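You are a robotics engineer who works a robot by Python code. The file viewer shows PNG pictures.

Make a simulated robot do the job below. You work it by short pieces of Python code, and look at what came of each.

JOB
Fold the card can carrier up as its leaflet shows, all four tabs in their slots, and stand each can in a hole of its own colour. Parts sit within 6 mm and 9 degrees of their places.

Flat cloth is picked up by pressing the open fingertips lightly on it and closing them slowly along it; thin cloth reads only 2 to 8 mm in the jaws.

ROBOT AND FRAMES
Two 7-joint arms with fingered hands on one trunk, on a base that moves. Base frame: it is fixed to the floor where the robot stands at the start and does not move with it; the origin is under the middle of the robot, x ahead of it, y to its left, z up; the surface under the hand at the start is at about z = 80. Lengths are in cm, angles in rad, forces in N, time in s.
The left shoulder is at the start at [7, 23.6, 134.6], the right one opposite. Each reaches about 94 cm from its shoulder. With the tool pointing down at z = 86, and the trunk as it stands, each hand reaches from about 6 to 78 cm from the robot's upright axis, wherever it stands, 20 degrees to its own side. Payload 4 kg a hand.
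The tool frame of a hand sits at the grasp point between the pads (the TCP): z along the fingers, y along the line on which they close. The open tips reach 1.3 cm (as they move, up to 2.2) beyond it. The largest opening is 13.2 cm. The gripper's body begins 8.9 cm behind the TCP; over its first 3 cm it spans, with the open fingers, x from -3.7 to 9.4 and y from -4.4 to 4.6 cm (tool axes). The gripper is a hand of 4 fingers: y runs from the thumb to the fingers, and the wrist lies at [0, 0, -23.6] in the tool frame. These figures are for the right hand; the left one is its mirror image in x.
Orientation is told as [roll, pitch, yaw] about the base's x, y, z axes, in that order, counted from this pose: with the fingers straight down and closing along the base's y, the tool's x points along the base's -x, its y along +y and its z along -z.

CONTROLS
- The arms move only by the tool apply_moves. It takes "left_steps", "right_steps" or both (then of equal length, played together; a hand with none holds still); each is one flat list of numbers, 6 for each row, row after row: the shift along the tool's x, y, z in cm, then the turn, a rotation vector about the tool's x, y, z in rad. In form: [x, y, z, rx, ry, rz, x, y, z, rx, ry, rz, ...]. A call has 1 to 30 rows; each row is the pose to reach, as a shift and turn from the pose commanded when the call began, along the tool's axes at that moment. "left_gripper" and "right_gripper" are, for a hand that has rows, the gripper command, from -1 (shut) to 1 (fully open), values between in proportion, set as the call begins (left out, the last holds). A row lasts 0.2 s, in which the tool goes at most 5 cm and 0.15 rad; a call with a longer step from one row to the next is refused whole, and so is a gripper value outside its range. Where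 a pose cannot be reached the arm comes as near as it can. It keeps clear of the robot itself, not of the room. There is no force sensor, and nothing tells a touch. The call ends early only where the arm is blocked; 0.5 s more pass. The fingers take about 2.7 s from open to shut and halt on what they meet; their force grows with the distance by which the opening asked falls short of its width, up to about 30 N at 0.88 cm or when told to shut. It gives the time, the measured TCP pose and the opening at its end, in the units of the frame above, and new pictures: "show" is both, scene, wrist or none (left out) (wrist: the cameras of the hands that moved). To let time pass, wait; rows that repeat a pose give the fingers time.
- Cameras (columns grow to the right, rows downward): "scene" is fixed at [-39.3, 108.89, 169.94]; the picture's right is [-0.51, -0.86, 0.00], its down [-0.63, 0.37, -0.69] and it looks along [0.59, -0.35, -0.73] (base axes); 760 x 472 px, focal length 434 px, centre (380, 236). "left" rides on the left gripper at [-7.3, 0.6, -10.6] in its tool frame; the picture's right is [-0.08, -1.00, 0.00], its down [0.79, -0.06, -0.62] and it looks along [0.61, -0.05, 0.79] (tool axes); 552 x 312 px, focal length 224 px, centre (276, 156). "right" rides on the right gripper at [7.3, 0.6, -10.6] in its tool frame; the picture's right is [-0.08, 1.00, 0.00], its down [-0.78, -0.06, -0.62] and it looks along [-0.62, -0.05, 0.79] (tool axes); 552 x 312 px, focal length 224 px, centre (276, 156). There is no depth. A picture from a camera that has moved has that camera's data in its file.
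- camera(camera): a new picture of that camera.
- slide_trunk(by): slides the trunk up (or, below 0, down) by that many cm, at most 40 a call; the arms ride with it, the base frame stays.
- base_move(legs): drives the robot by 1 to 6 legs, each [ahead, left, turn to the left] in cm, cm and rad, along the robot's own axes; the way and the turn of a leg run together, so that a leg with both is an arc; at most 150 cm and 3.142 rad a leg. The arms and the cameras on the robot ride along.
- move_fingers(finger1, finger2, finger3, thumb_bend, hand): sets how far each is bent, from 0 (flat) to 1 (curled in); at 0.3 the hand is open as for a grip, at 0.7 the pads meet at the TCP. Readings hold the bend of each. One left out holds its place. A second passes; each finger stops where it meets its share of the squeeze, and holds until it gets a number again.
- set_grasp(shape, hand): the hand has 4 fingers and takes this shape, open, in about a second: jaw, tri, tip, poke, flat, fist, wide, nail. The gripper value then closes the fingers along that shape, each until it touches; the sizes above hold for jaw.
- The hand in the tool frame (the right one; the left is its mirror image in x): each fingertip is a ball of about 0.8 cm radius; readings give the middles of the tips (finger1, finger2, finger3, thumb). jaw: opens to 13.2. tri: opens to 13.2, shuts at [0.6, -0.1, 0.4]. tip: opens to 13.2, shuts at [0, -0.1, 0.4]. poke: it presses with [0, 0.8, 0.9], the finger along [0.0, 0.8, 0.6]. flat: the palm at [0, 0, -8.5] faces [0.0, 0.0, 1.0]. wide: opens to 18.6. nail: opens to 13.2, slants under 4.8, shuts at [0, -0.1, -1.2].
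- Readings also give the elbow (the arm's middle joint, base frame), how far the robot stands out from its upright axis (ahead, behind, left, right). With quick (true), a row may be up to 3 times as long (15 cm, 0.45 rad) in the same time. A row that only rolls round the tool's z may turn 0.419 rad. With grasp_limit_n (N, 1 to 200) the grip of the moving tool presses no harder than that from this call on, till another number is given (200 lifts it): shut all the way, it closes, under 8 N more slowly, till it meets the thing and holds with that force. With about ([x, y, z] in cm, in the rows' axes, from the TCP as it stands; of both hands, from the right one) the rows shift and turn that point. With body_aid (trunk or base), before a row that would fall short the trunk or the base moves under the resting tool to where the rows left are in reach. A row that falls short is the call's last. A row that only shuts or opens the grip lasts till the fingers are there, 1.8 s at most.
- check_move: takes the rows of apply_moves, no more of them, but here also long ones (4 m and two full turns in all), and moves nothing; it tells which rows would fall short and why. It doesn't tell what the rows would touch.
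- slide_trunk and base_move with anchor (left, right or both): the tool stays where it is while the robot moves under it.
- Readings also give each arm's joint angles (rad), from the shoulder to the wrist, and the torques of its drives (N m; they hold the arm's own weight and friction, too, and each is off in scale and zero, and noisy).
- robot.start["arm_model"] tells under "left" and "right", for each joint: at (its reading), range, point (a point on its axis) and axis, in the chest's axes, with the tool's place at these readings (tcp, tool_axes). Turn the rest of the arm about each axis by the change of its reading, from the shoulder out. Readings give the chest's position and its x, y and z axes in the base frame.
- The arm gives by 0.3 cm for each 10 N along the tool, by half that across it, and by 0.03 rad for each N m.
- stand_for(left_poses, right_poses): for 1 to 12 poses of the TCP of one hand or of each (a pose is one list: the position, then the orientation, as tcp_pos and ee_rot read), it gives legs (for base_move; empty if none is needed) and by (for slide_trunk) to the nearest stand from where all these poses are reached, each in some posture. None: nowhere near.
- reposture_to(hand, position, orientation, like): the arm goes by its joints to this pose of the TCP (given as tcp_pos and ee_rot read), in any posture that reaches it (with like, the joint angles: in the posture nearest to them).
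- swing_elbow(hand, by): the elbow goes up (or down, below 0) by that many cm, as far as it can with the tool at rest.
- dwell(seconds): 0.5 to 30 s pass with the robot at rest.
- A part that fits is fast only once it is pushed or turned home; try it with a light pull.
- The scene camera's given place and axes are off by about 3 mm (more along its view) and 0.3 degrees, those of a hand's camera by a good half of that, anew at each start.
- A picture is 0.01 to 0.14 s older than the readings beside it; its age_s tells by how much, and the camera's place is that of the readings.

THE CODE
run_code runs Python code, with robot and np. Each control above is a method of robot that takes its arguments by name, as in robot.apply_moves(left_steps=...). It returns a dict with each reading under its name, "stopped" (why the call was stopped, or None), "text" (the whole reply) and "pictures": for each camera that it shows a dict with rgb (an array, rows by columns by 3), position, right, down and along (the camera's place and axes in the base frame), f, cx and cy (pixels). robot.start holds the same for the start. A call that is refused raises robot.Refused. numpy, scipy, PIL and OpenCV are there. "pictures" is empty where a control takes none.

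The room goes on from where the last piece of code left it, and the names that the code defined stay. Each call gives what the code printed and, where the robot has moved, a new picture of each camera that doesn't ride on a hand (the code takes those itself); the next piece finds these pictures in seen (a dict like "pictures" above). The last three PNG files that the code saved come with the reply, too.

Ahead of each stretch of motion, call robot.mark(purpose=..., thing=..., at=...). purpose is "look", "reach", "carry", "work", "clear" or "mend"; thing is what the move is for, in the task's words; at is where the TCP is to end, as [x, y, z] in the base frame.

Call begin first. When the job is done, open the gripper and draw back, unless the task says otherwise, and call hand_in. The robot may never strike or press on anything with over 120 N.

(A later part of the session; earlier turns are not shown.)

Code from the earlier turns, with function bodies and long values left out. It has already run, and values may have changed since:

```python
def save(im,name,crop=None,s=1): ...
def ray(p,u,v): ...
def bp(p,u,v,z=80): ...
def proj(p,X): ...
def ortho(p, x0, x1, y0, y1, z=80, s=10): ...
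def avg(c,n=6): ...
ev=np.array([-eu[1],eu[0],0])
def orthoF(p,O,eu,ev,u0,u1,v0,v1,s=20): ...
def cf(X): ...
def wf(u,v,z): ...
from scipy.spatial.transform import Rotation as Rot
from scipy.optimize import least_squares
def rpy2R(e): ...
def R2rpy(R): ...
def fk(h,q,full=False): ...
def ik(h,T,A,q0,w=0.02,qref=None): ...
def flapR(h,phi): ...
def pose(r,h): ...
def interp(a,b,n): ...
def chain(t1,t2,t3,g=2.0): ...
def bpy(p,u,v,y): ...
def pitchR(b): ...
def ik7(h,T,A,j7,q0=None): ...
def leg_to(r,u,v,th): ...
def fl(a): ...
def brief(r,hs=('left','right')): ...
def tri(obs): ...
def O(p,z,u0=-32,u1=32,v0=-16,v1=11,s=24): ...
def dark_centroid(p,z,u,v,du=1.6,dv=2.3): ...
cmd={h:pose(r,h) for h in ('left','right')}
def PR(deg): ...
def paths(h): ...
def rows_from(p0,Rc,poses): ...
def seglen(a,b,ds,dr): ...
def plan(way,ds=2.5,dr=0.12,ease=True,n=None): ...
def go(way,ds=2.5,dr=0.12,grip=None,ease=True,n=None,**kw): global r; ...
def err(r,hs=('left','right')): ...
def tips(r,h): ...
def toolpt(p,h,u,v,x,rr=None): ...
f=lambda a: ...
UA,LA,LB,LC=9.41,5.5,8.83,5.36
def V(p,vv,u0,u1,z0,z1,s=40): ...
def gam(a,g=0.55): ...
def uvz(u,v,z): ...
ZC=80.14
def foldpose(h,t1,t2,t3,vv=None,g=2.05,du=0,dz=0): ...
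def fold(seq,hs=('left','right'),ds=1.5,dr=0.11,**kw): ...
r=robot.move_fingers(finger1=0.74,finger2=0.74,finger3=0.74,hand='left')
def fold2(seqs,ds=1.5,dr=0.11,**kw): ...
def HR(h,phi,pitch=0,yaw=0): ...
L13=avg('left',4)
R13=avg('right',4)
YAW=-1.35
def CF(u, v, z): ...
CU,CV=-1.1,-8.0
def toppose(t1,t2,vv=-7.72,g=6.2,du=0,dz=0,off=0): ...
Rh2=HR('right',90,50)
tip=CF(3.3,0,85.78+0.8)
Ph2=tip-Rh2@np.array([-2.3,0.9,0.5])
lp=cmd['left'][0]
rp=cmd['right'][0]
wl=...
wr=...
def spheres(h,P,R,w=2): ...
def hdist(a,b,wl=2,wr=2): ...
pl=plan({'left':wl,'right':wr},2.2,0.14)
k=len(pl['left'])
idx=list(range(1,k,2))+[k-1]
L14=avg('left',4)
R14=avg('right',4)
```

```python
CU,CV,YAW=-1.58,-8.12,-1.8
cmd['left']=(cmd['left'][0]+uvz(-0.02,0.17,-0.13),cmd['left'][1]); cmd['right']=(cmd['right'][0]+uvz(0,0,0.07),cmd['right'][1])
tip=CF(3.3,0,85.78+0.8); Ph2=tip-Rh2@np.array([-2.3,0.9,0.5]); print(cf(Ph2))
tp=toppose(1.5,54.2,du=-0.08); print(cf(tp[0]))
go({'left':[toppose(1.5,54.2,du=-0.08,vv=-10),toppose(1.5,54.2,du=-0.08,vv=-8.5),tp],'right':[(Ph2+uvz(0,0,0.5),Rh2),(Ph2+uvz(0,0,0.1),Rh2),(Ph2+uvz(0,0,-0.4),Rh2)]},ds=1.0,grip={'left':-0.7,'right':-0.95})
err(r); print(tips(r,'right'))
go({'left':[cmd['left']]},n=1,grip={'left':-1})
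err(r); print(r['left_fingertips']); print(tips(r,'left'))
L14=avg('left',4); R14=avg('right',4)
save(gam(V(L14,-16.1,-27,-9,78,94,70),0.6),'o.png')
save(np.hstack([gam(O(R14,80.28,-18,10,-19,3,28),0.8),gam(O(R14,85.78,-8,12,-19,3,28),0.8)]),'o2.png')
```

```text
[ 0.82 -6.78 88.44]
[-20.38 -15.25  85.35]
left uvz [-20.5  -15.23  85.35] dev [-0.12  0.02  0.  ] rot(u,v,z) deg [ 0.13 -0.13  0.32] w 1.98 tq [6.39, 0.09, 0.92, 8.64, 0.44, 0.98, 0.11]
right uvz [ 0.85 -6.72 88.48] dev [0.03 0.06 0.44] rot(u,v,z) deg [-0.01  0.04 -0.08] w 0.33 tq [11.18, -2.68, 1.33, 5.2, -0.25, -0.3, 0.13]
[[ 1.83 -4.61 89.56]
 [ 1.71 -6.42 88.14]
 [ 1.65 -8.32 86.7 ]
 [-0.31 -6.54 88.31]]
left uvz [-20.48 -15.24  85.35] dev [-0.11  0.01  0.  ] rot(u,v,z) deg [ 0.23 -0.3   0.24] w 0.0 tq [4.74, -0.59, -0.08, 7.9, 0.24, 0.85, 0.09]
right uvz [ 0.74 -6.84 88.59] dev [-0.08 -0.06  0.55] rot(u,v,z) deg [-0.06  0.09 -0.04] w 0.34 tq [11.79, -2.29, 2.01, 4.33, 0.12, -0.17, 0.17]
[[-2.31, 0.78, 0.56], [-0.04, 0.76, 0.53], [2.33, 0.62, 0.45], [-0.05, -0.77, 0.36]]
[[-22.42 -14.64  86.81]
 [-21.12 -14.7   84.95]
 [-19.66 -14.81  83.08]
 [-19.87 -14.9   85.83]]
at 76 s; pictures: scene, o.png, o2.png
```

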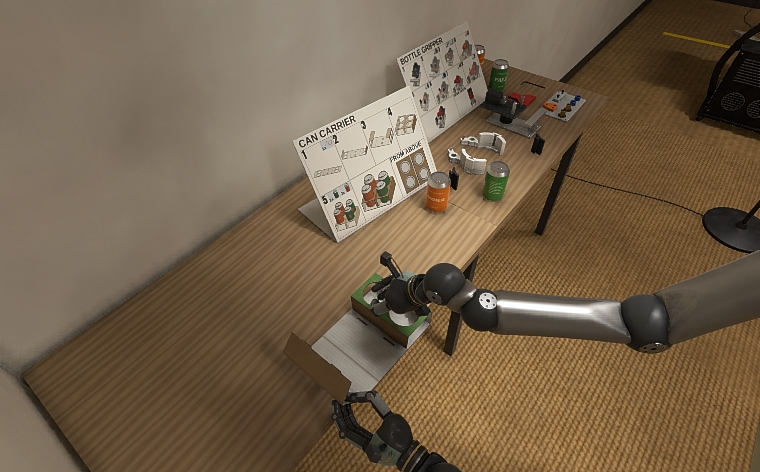

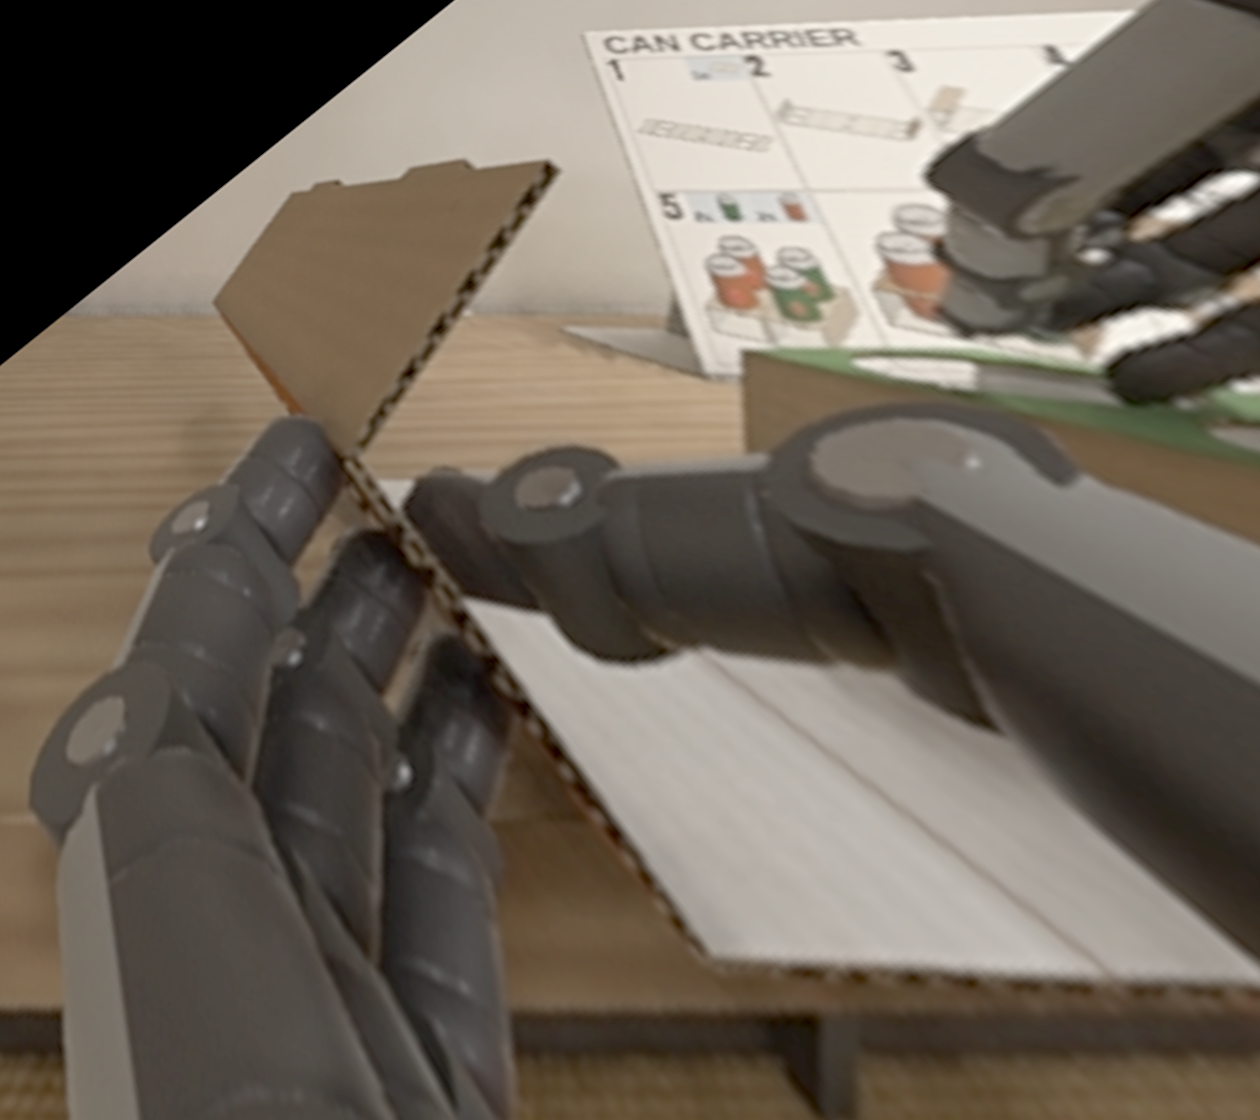

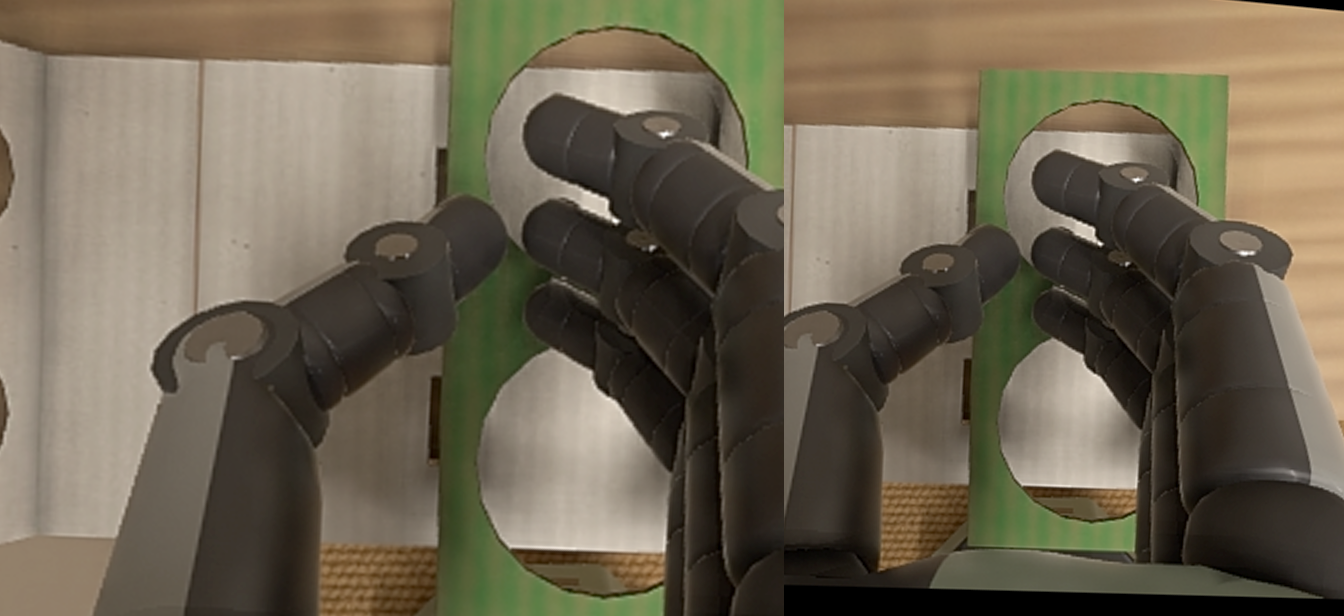

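```python
CU=-1.66; T3=70.5; LT=5.65
def geo(t1,t2,t3=None):
    t3=T3 if t3 is None else t3
    p,c,B,C=chain(t1,t2,t3,LT); return B,C,p,np.degrees(c)
def solve_tip(w,z,t3=None):
    s=least_squares(lambda t:geo(t[0],t[1],t3)[2]-[w,z],[55,105]); return s.x
Bs,rs=spheres('right',*pose(r,'right'),0.3); Bc=np.array([cf(x) for x in Bs]); Bw=np.c_[CU-Bc[:,0],Bc[:,2]-ZC]
seq=[(1.5,54.2),(8,80),(20,97),tuple(solve_tip(2.6,6)),tuple(solve_tip(1.3,3.2)),tuple(solve_tip(0.75,0.75))]
for a,b in zip(seq[:-1],seq[1:]):
    for t in (0.5,1):
        q=np.array(a)*(1-t)+np.array(b)*t; B,C,T,c=geo(*q)
        pts=np.array([C+(T-C)*k for k in np.linspace(0,1,8)])
        d=(np.linalg.norm(pts[:,None]-Bw[None],axis=2)-rs).min()
        print(q,'C',C,'tip',T,'dir',round(c),'clear',round(d,1),round(hdist(toppose(*q),pose(r,'right'),0.3,0.3),1))
print(solve_tip(0.62,0.14),solve_tip(0.62,-0.1))
def topway(seq,**kw):
    w=[]
    for a,b in zip(seq[:-1],seq[1:]):
        a=np.array(a,float);b=np.array(b,float);k=max(1,int(np.abs(b-a).max()/4))
        w+=[toppose(*(a+(b-a)*t),**kw) for t in np.arange(1,k+1)/k]
    return w
pl=plan({'left':topway(seq+[(90,90)])},1.5,0.11)['left']; print(len(pl))
print(robot.check_move(left_steps=rows_from(*cmd['left'],pl))['text'])
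```

```text
[ 4.75 67.1 ] C [17.64  8.85] tip [13.17 12.3 ] dir 142 clear 10.2 13.1
[ 8. 80.] C [15.16  9.59] tip [ 9.91 11.66] dir 158 clear 7.0 12.0
[14.  88.5] C [12.84  9.95] tip [ 7.23 10.64] dir 173 clear 4.5 10.9
[20 97] C [10.57  9.75] tip [4.97 9.01] dir 188 clear 3.1 9.4
[ 25.39 102.18] C [8.99 9.36] tip [3.62 7.61] dir 198 clear 3.1 8.0
[ 30.79 107.35] C [7.56 8.71] tip [2.6 6. ] dir 209 clear 3.4 7.0
[ 38.3  109.34] C [6.27 8.14] tip [1.82 4.65] dir 218 clear 3.9 6.3
[ 45.81 111.32] C [5.11 7.37] tip [1.3 3.2] dir 228 clear 4.2 5.8
[ 53.92 111.47] C [4.1  6.67] tip [0.94 1.99] dir 236 clear 4.0 5.5
[ 62.03 111.62] C [3.21 5.83] tip [0.75 0.75] dir 244 clear 3.9 5.4
[ 67.45 110.51] [ 69.   110.51]
22
every row is in reach
left fingertips at the last pose, as now bent (base frame): [[1.0, 80.8, 86.6], [0.3, 83.0, 86.6], [-0.5, 85.2, 86.4], [0.1, 82.9, 85.1]]
at 76 s; pictures: scene
```

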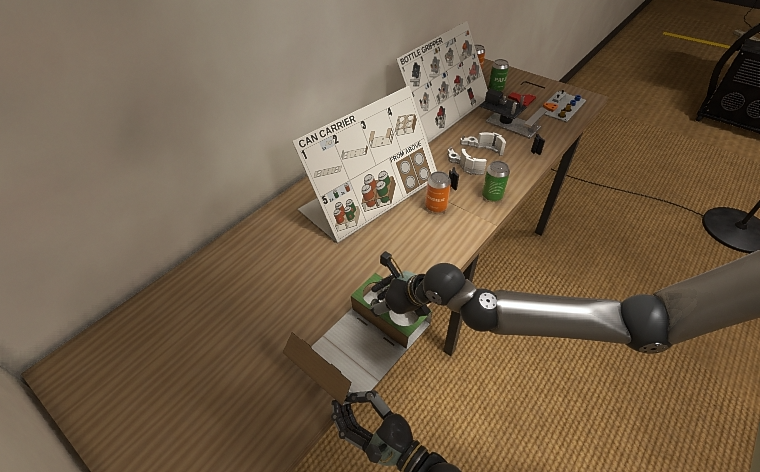

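```python
robot.mark(purpose='work',thing='left wall and tabs of the card can carrier',at=fl(toppose(90,90)[0]))
go({'left':topway(seq)},ds=1.2,dr=0.1)
err(r); print(r['left_fingertips'])
L15=avg('left',4); R15=avg('right',4)
save(gam(V(L15,-16.55,-13,3,78.5,88.5,90),0.6),'o.png')
save(gam(O(R15,80.28,-8,4,-19,3,50),0.7),'o2.png')
save(L15,'l.png',None,2.5)
print(cf(L15['position']),cf(R15['position']))
```

```text
left uvz [ -7.65 -15.81  85.94] dev [ 0.09 -0.15  0.16] rot(u,v,z) deg [ 0.28 -0.42 -0.16] w 0.0 tq [7.78, -4.68, 1.12, 7.71, 0.77, 1.23, 0.12]
right uvz [ 0.74 -6.85 88.65] dev [-0.07 -0.07  0.61] rot(u,v,z) deg [-0.06  0.   -0.06] w 0.28 tq [10.95, -2.4, 1.26, 4.1, -0.08, -0.24, 0.21]
[[-2.33, 0.97, 0.51], [-0.01, 0.81, 0.43], [2.35, 0.43, 0.51], [-0.05, -0.77, 0.36]]
[ -0.94 -26.72  87.35] [  1.49  -8.11 101.5 ]
at 81 s; pictures: scene, o.png, o2.png, l.png
```

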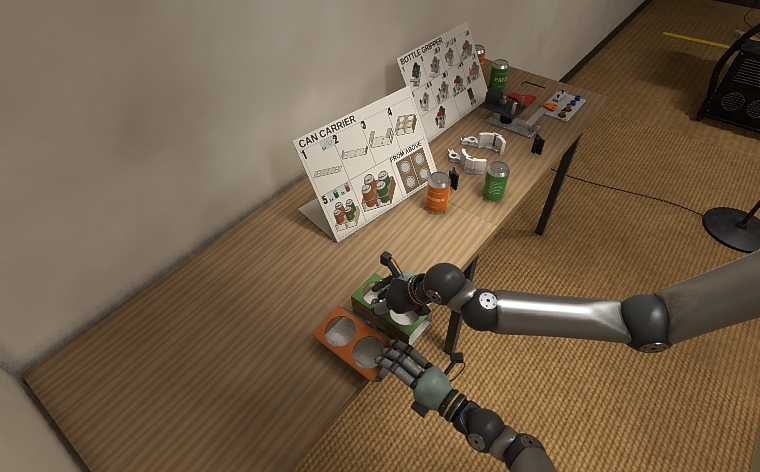

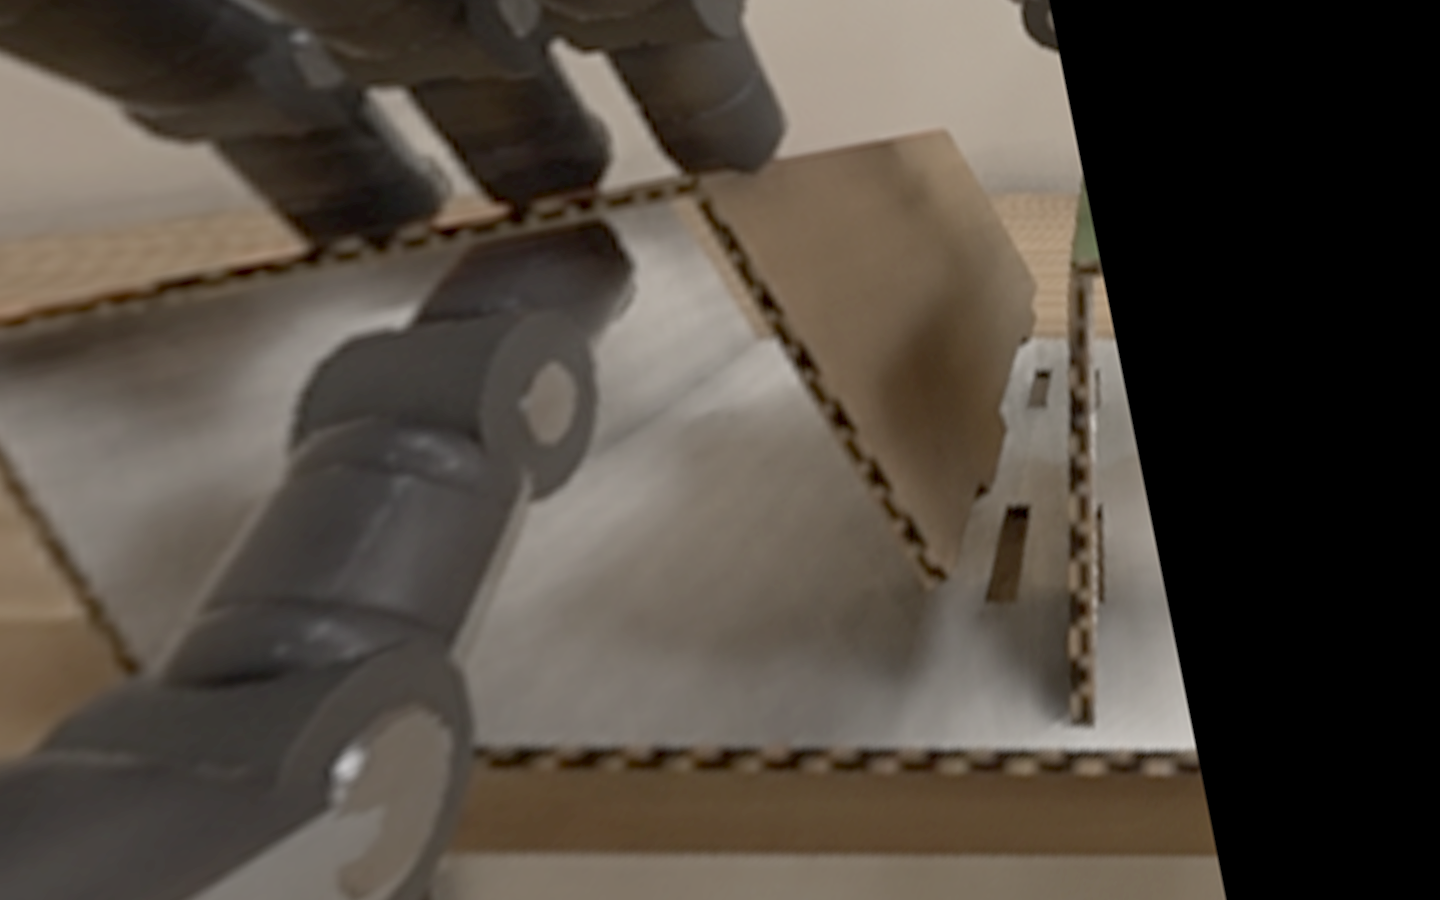

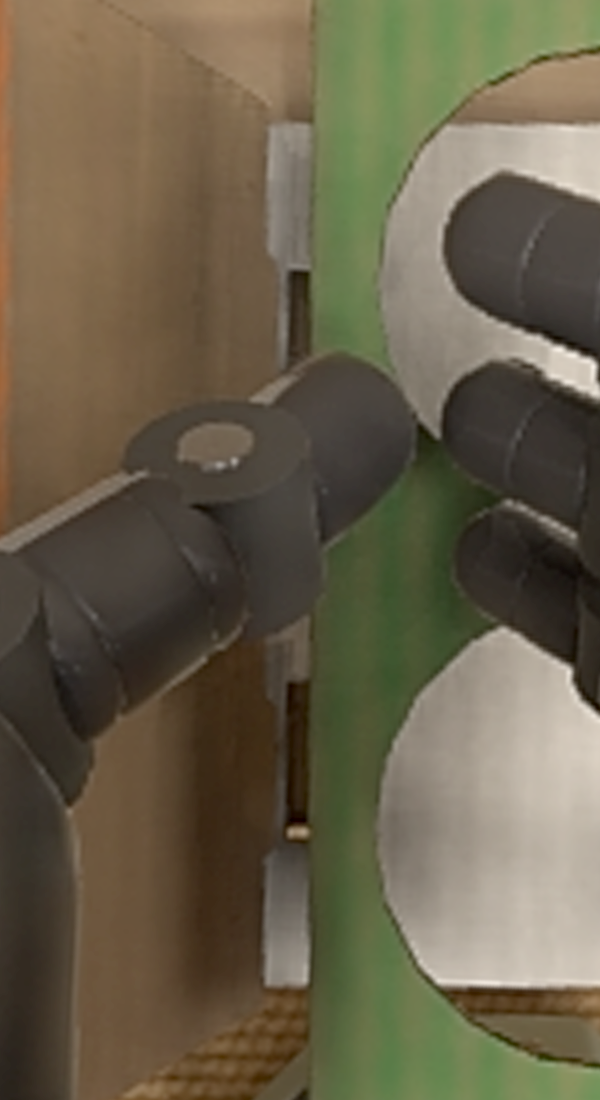

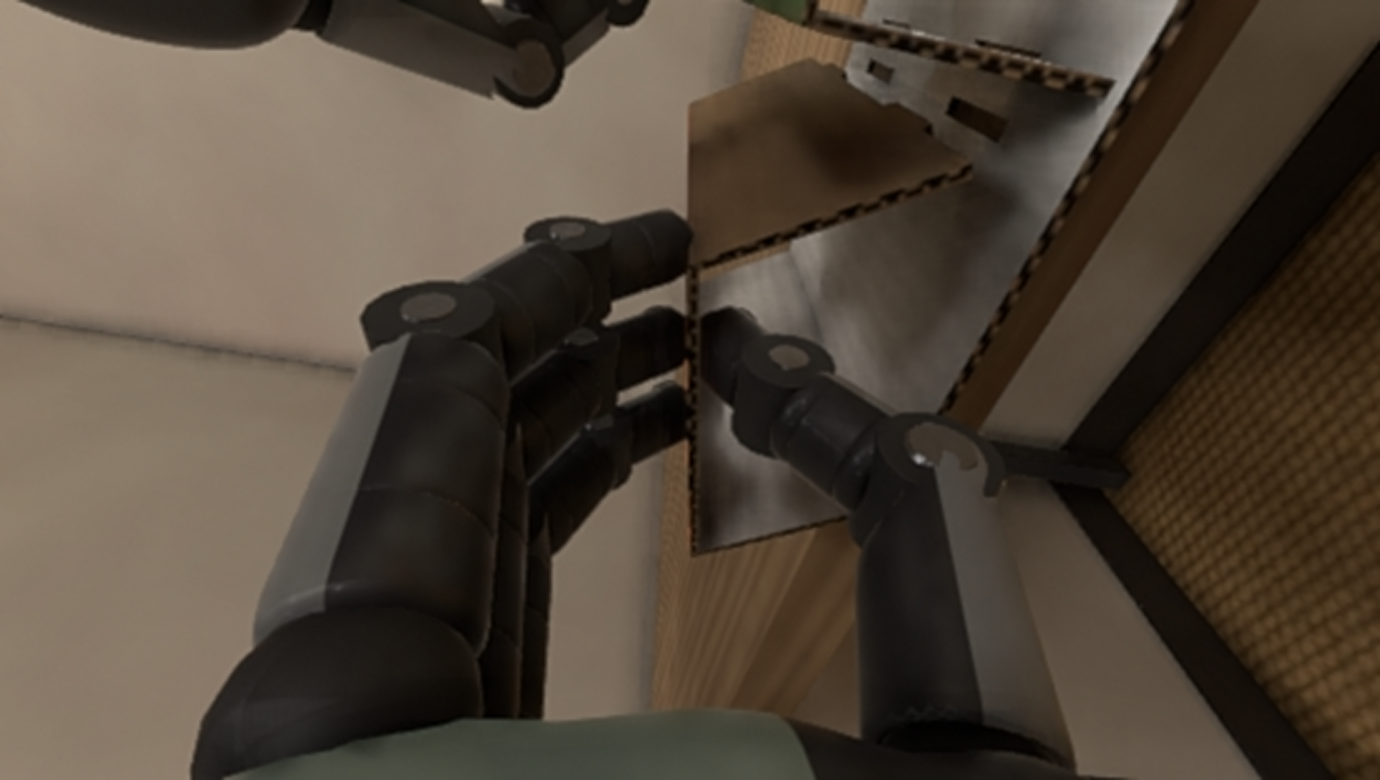

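```python
def lmove(du,dz,droll,dv=0):
    p,R=cmd['left']; return (p+uvz(du,dv,dz),Rot.from_rotvec(np.radians(droll)*ev).as_matrix()@R)
print(np.degrees(Rot.from_matrix(HR('left',180)@HR('left',170).T).as_rotvec())@ev)
go({'left':[lmove(0.86,-0.62,7.3)]},n=4,ease=False)
err(r); print(r['left_fingertips'])
def look2():
    global L15,R15
    L15=avg('left',4); R15=avg('right',4)
    save(gam(V(L15,-16.55,-13,3,78.5,88.5,90),0.6),'o.png')
    save(gam(O(R15,80.28,-8,4,-19,3,50),0.7),'o2.png')
    save(gam(O(L15,80.28,-6,2,-17.5,1.5,60),0.6),'o3.png')
    print(cf(L15['position']),cf(R15['position']))
look2()
```

```text
9.999999999999993
left uvz [ -6.84 -15.82  85.35] dev [ 0.04 -0.16  0.19] rot(u,v,z) deg [ 0.06 -0.26  0.08] w 0.0 tq [8.24, -5.17, -0.27, 7.78, -0.1, 0.9, -0.01]
right uvz [ 0.76 -6.82 88.62] dev [-0.06 -0.04  0.58] rot(u,v,z) deg [-0.06 -0.09 -0.13] w 0.34 tq [11.05, -2.58, 0.88, 4.46, -0.14, -0.48, 0.17]
[[-2.27, 0.85, 0.55], [-0.01, 0.81, 0.43], [2.28, 0.57, 0.53], [-0.05, -0.77, 0.36]]
[  0.03 -26.78  85.84] [  1.5   -8.09 101.47]
at 82 s; pictures: scene, o.png, o2.png, o3.png
```

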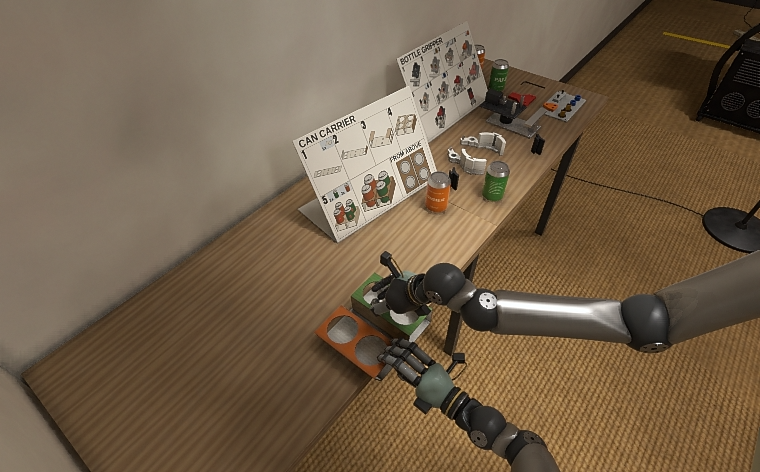

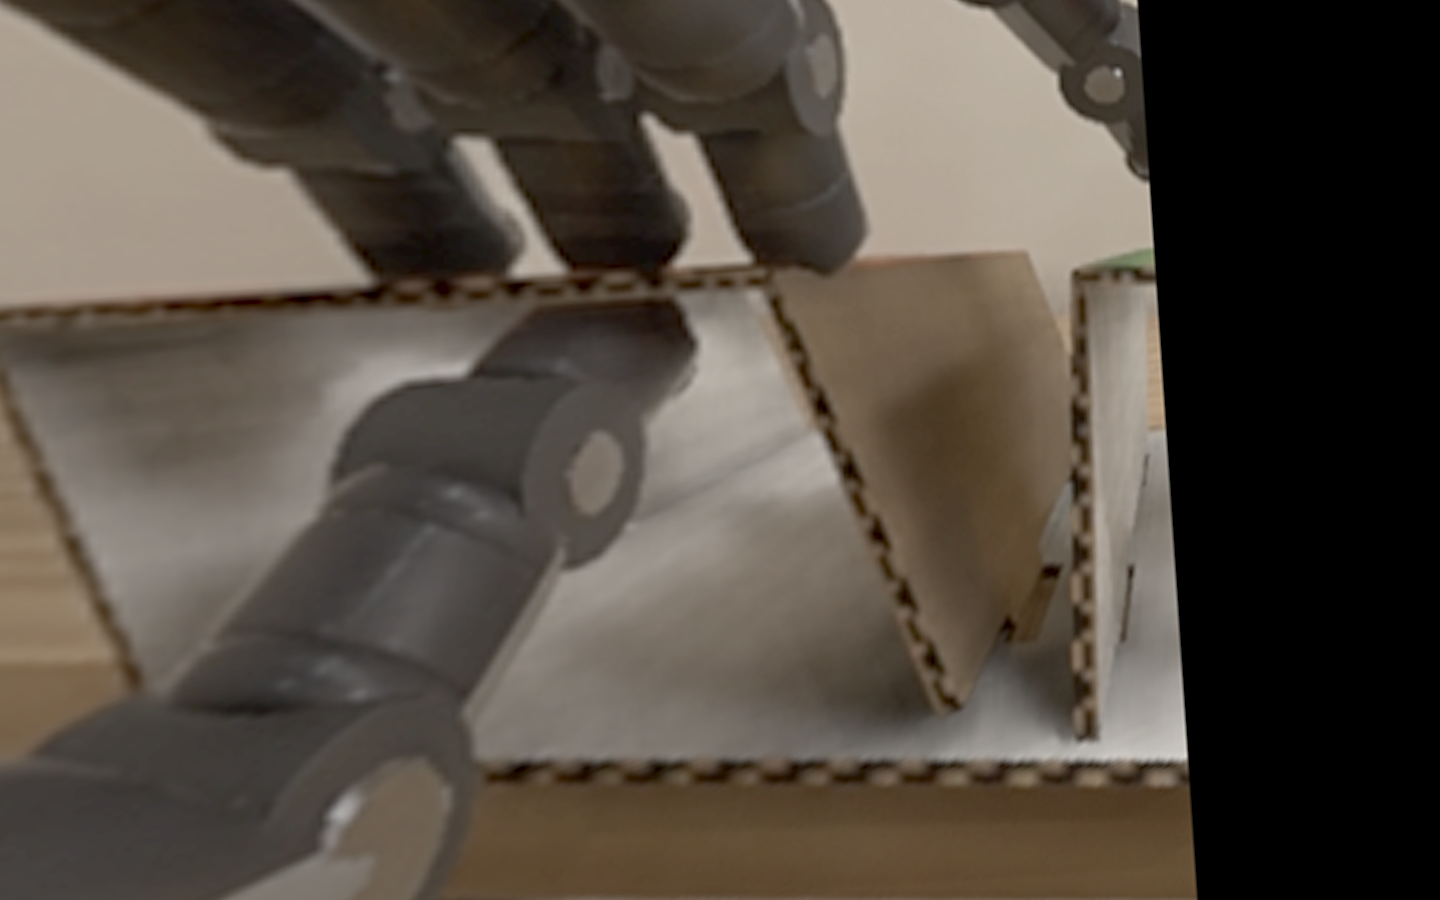

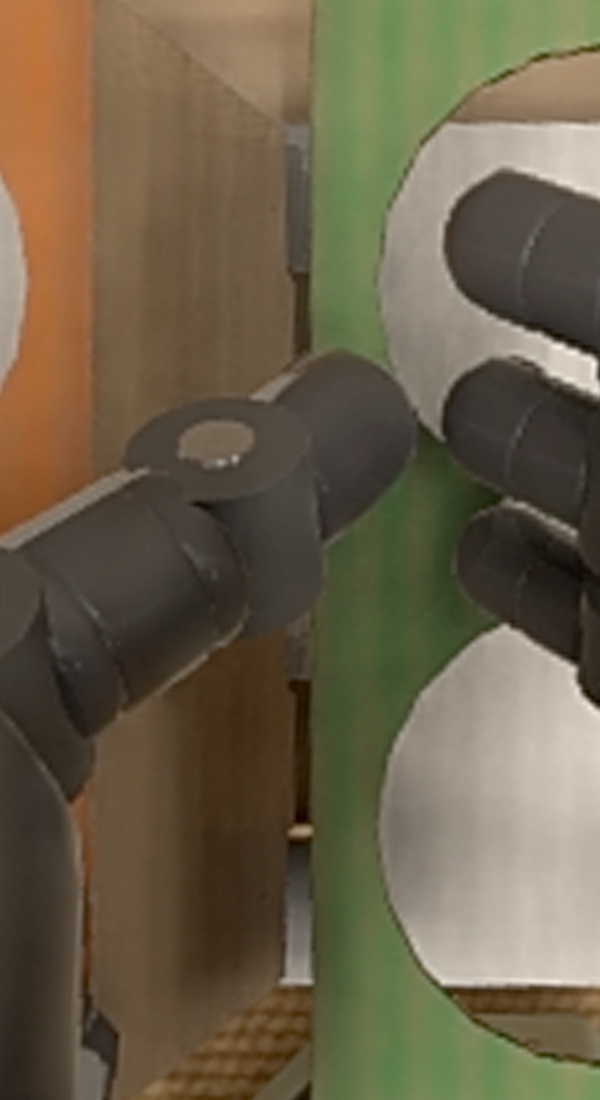

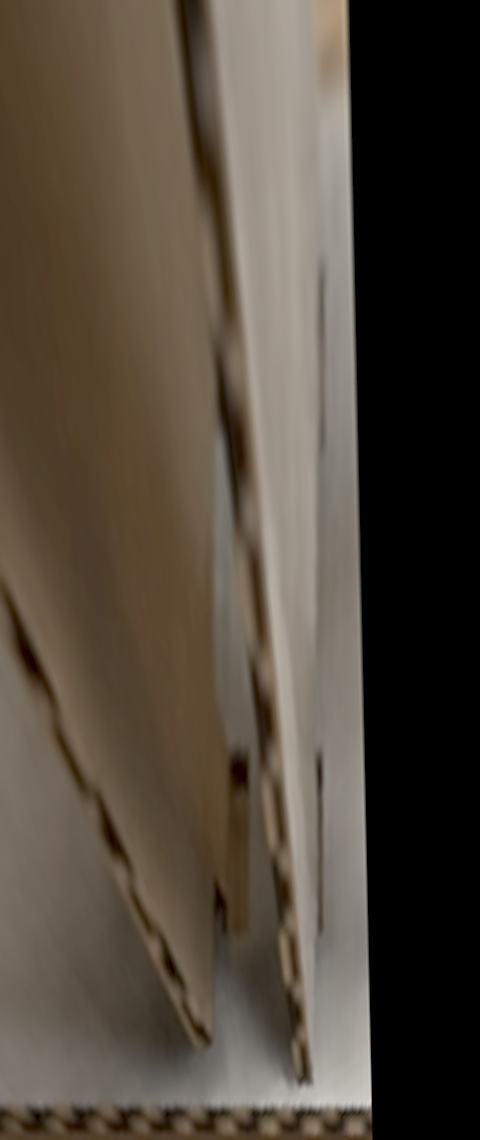

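```python
go({'left':[lmove(0.18,0.0,0.2),lmove(0.33,-0.1,0.8),lmove(0.5,-0.3,2.0)]},n=3,ease=False)
err(r); print(r['left_fingertips'])
look2()
```

```text
left uvz [ -6.58 -15.86  85.34] dev [-0.2  -0.21  0.48] rot(u,v,z) deg [ 0.51 -0.61  0.06] w 0.0 tq [5.71, -5.25, -1.3, 5.58, -1.31, 0.0, 0.0]
right uvz [ 0.78 -6.82 88.63] dev [-0.04 -0.04  0.59] rot(u,v,z) deg [-0.06 -0.09 -0.13] w 0.33 tq [10.93, -3.5, 0.7, 4.24, -0.18, -0.63, 0.21]
[[-2.29, 1.02, 0.44], [0.03, 0.96, 0.46], [2.28, 0.57, 0.53], [-0.01, -0.61, 0.29]]
[  0.52 -26.61  85.58] [  1.34  -8.01 101.51]
at 83 s; pictures: scene, o.png, o2.png, o3.png
```

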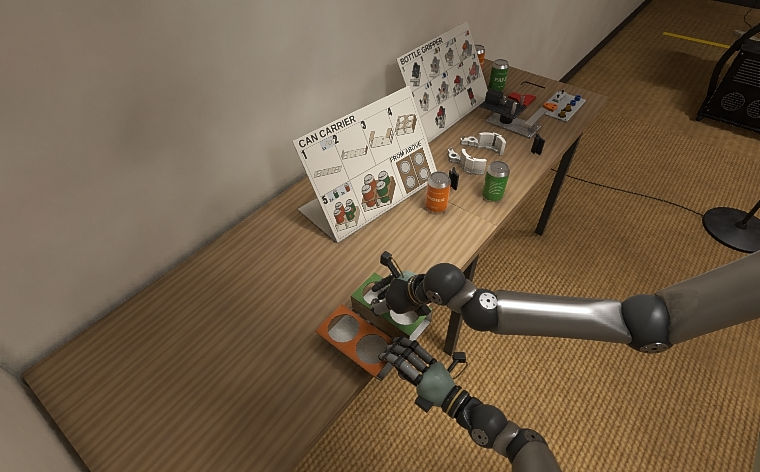

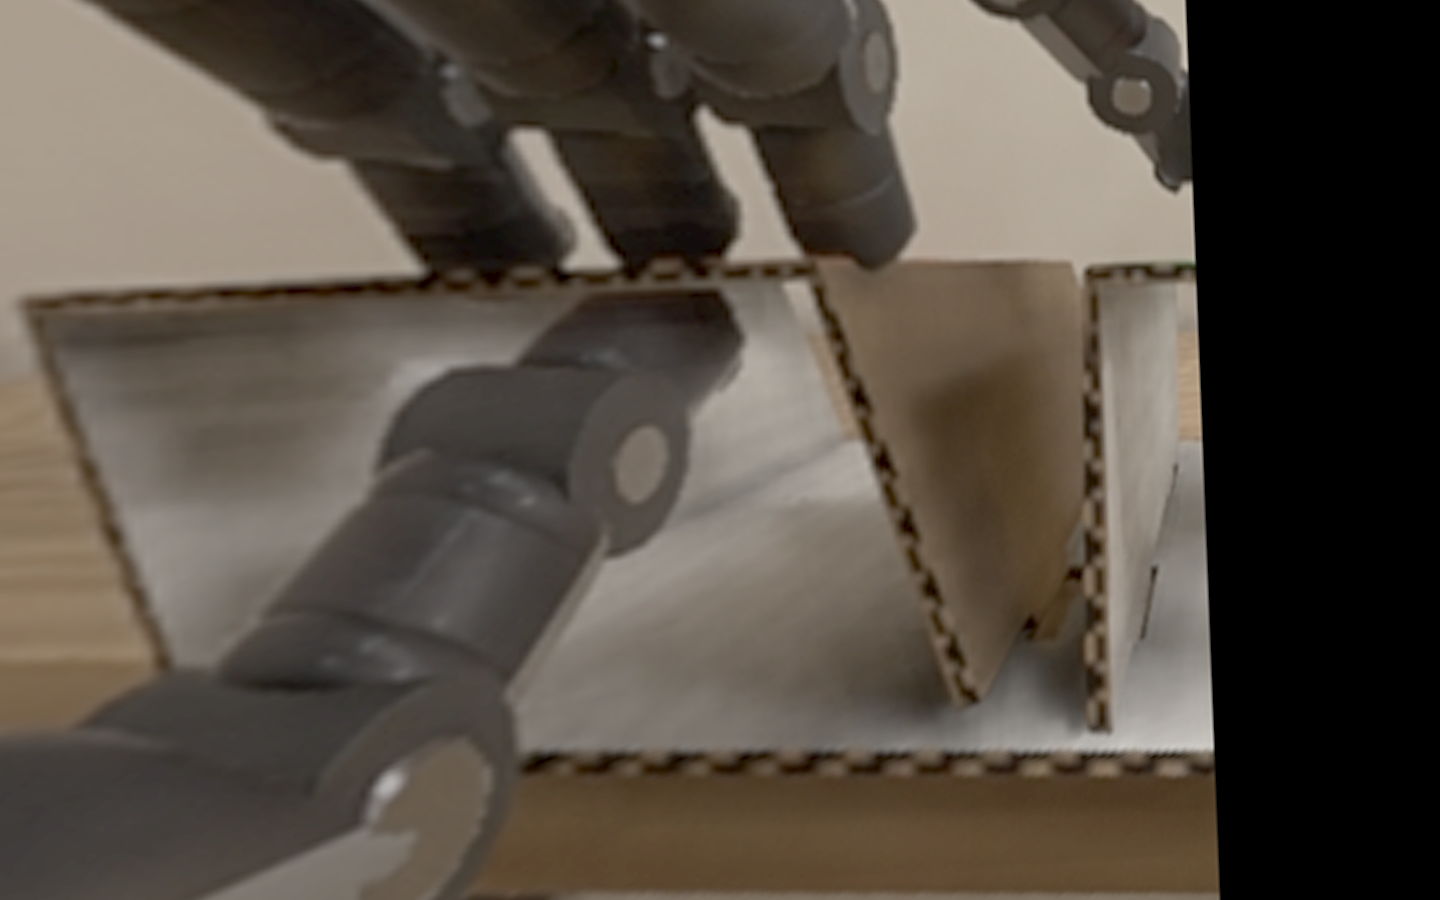

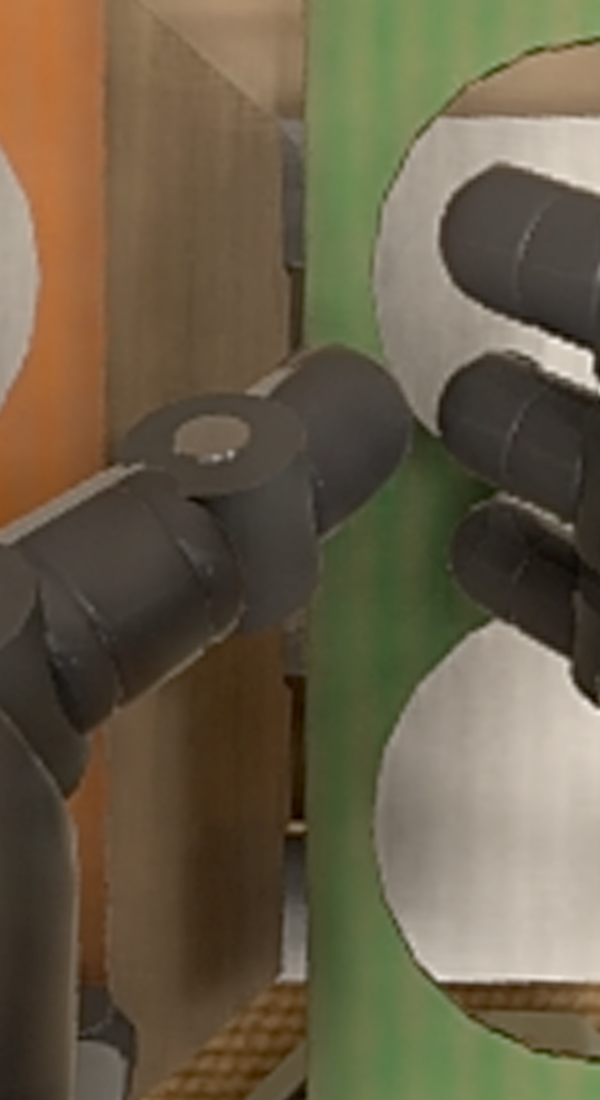

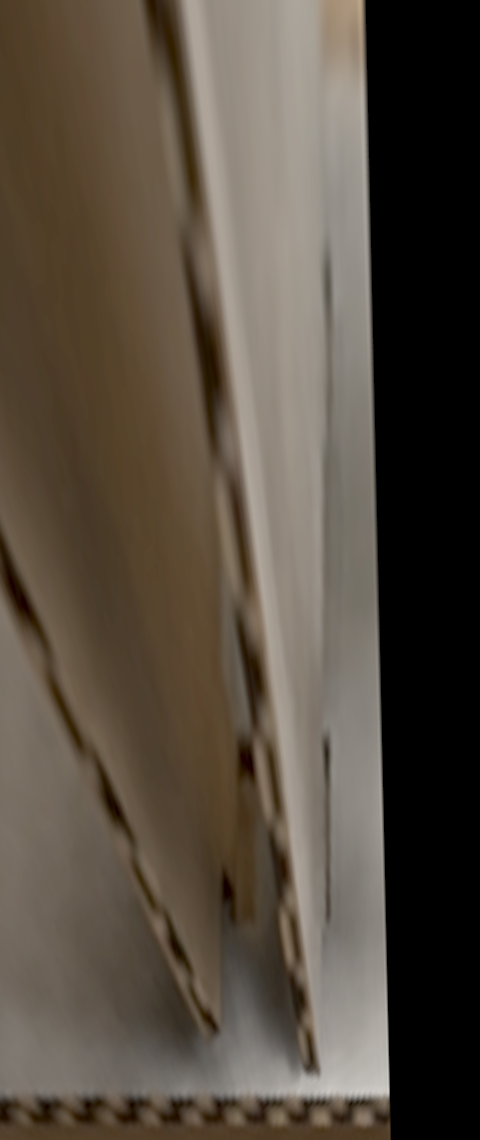

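```python
robot.mark(purpose='mend',thing='left tabs of the card can carrier',at=fl(lmove(-0.1,0.42,0)[0]))
go({'left':[lmove(-0.1,0.42,0)]},n=2,ease=False)
err(r); print(r['left_fingertips'])
look2()
```

```text
left uvz [ -6.59 -15.85  85.43] dev [-0.11 -0.2   0.15] rot(u,v,z) deg [ 0.06 -0.54  0.02] w 0.0 tq [8.68, -5.25, 0.01, 7.61, 0.09, 1.0, -0.07]
right uvz [ 0.95 -6.75 88.73] dev [0.13 0.04 0.69] rot(u,v,z) deg [-0.18 -0.09 -0.07] w 0.33 tq [10.58, -2.94, 0.68, 4.53, -0.18, -0.4, 0.21]
[[-2.29, 1.02, 0.44], [-0.01, 0.76, 0.42], [2.28, 0.57, 0.53], [0.0, -0.78, 0.3]]
[  0.57 -26.62  85.7 ] [  1.54  -8.   101.53]
at 84 s; pictures: scene, o.png, o2.png, o3.png
```

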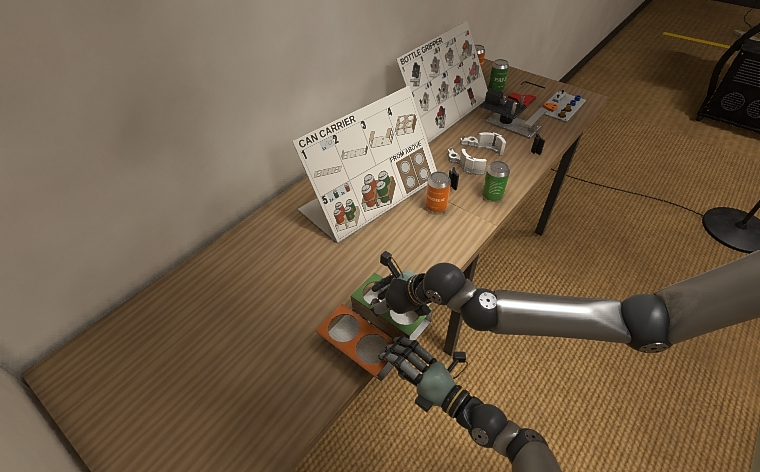

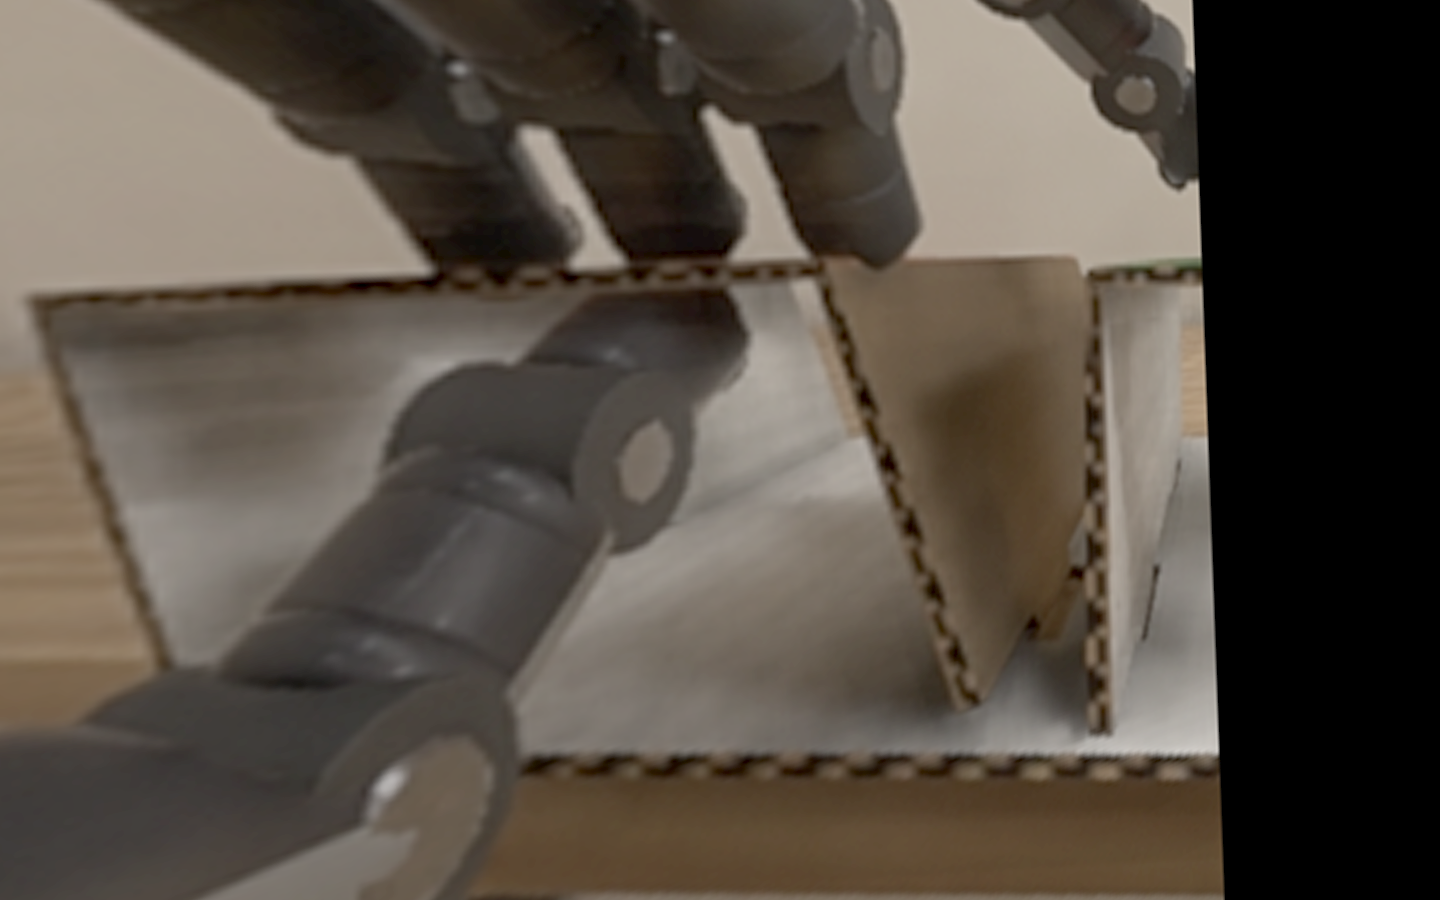

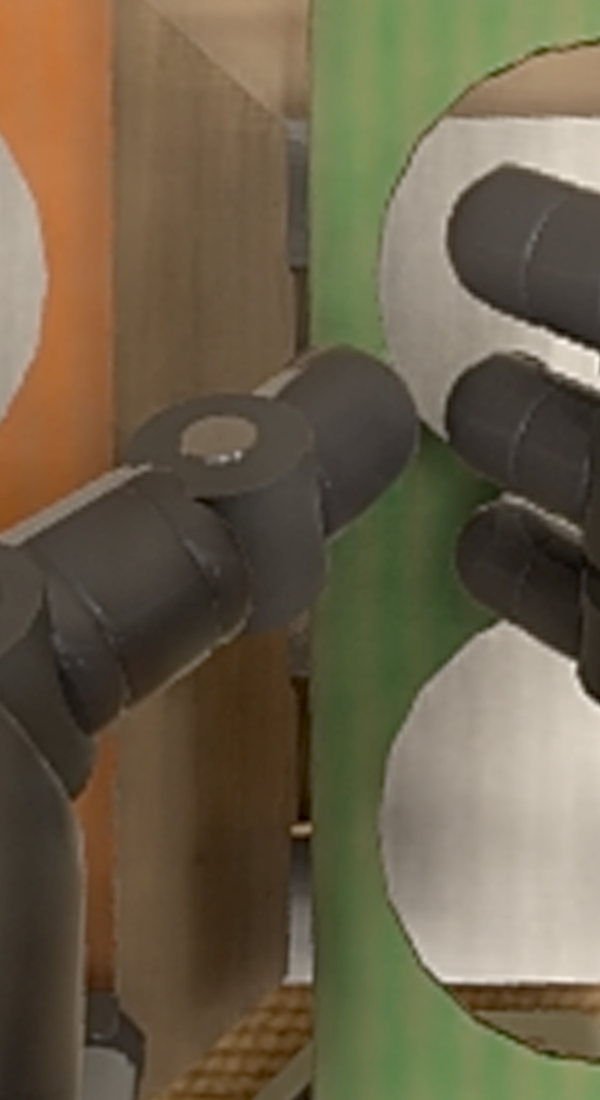

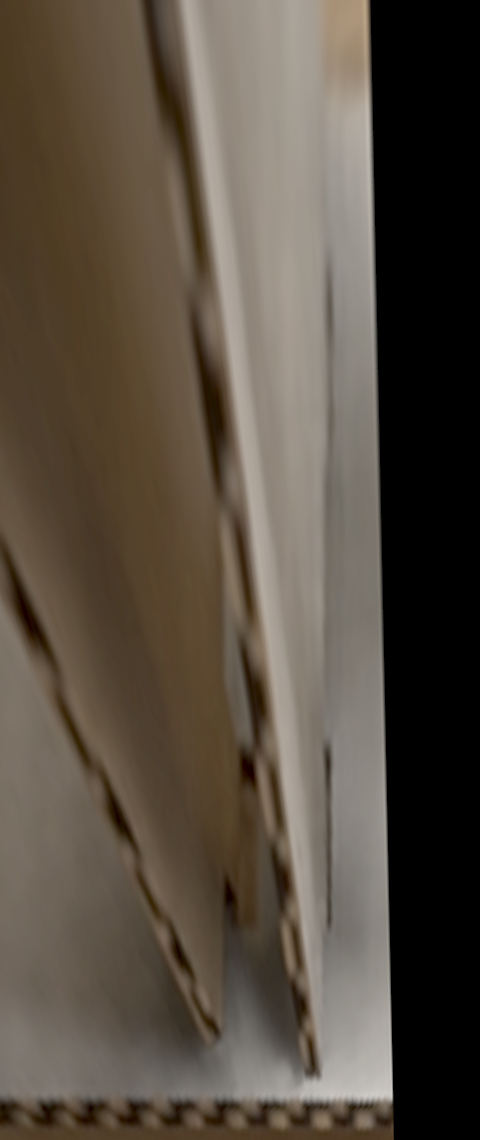

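```python
go({'left':[lmove(-0.15,0.17,0)]},n=2,ease=False)
err(r); print(r['left_fingertips'])
look2()
```

```text
left uvz [ -6.59 -15.69  85.34] dev [ 0.04 -0.04 -0.11] rot(u,v,z) deg [-0.04  0.04 -0.14] w 0.0 tq [10.66, -3.82, 1.85, 8.23, 1.16, 1.33, -0.02]
right uvz [ 0.96 -6.71 88.72] dev [0.14 0.07 0.68] rot(u,v,z) deg [-0.06 -0.09 -0.07] w 0.33 tq [10.53, -3.4, 1.04, 4.36, -0.18, -0.54, 0.2]
[[-2.29, 1.02, 0.44], [0.02, 0.75, 0.36], [2.37, 0.39, 0.48], [0.0, -0.78, 0.3]]
[  0.33 -26.64  85.66] [  1.56  -7.97 101.51]
at 85 s; pictures: scene, o.png, o2.png, o3.png
```

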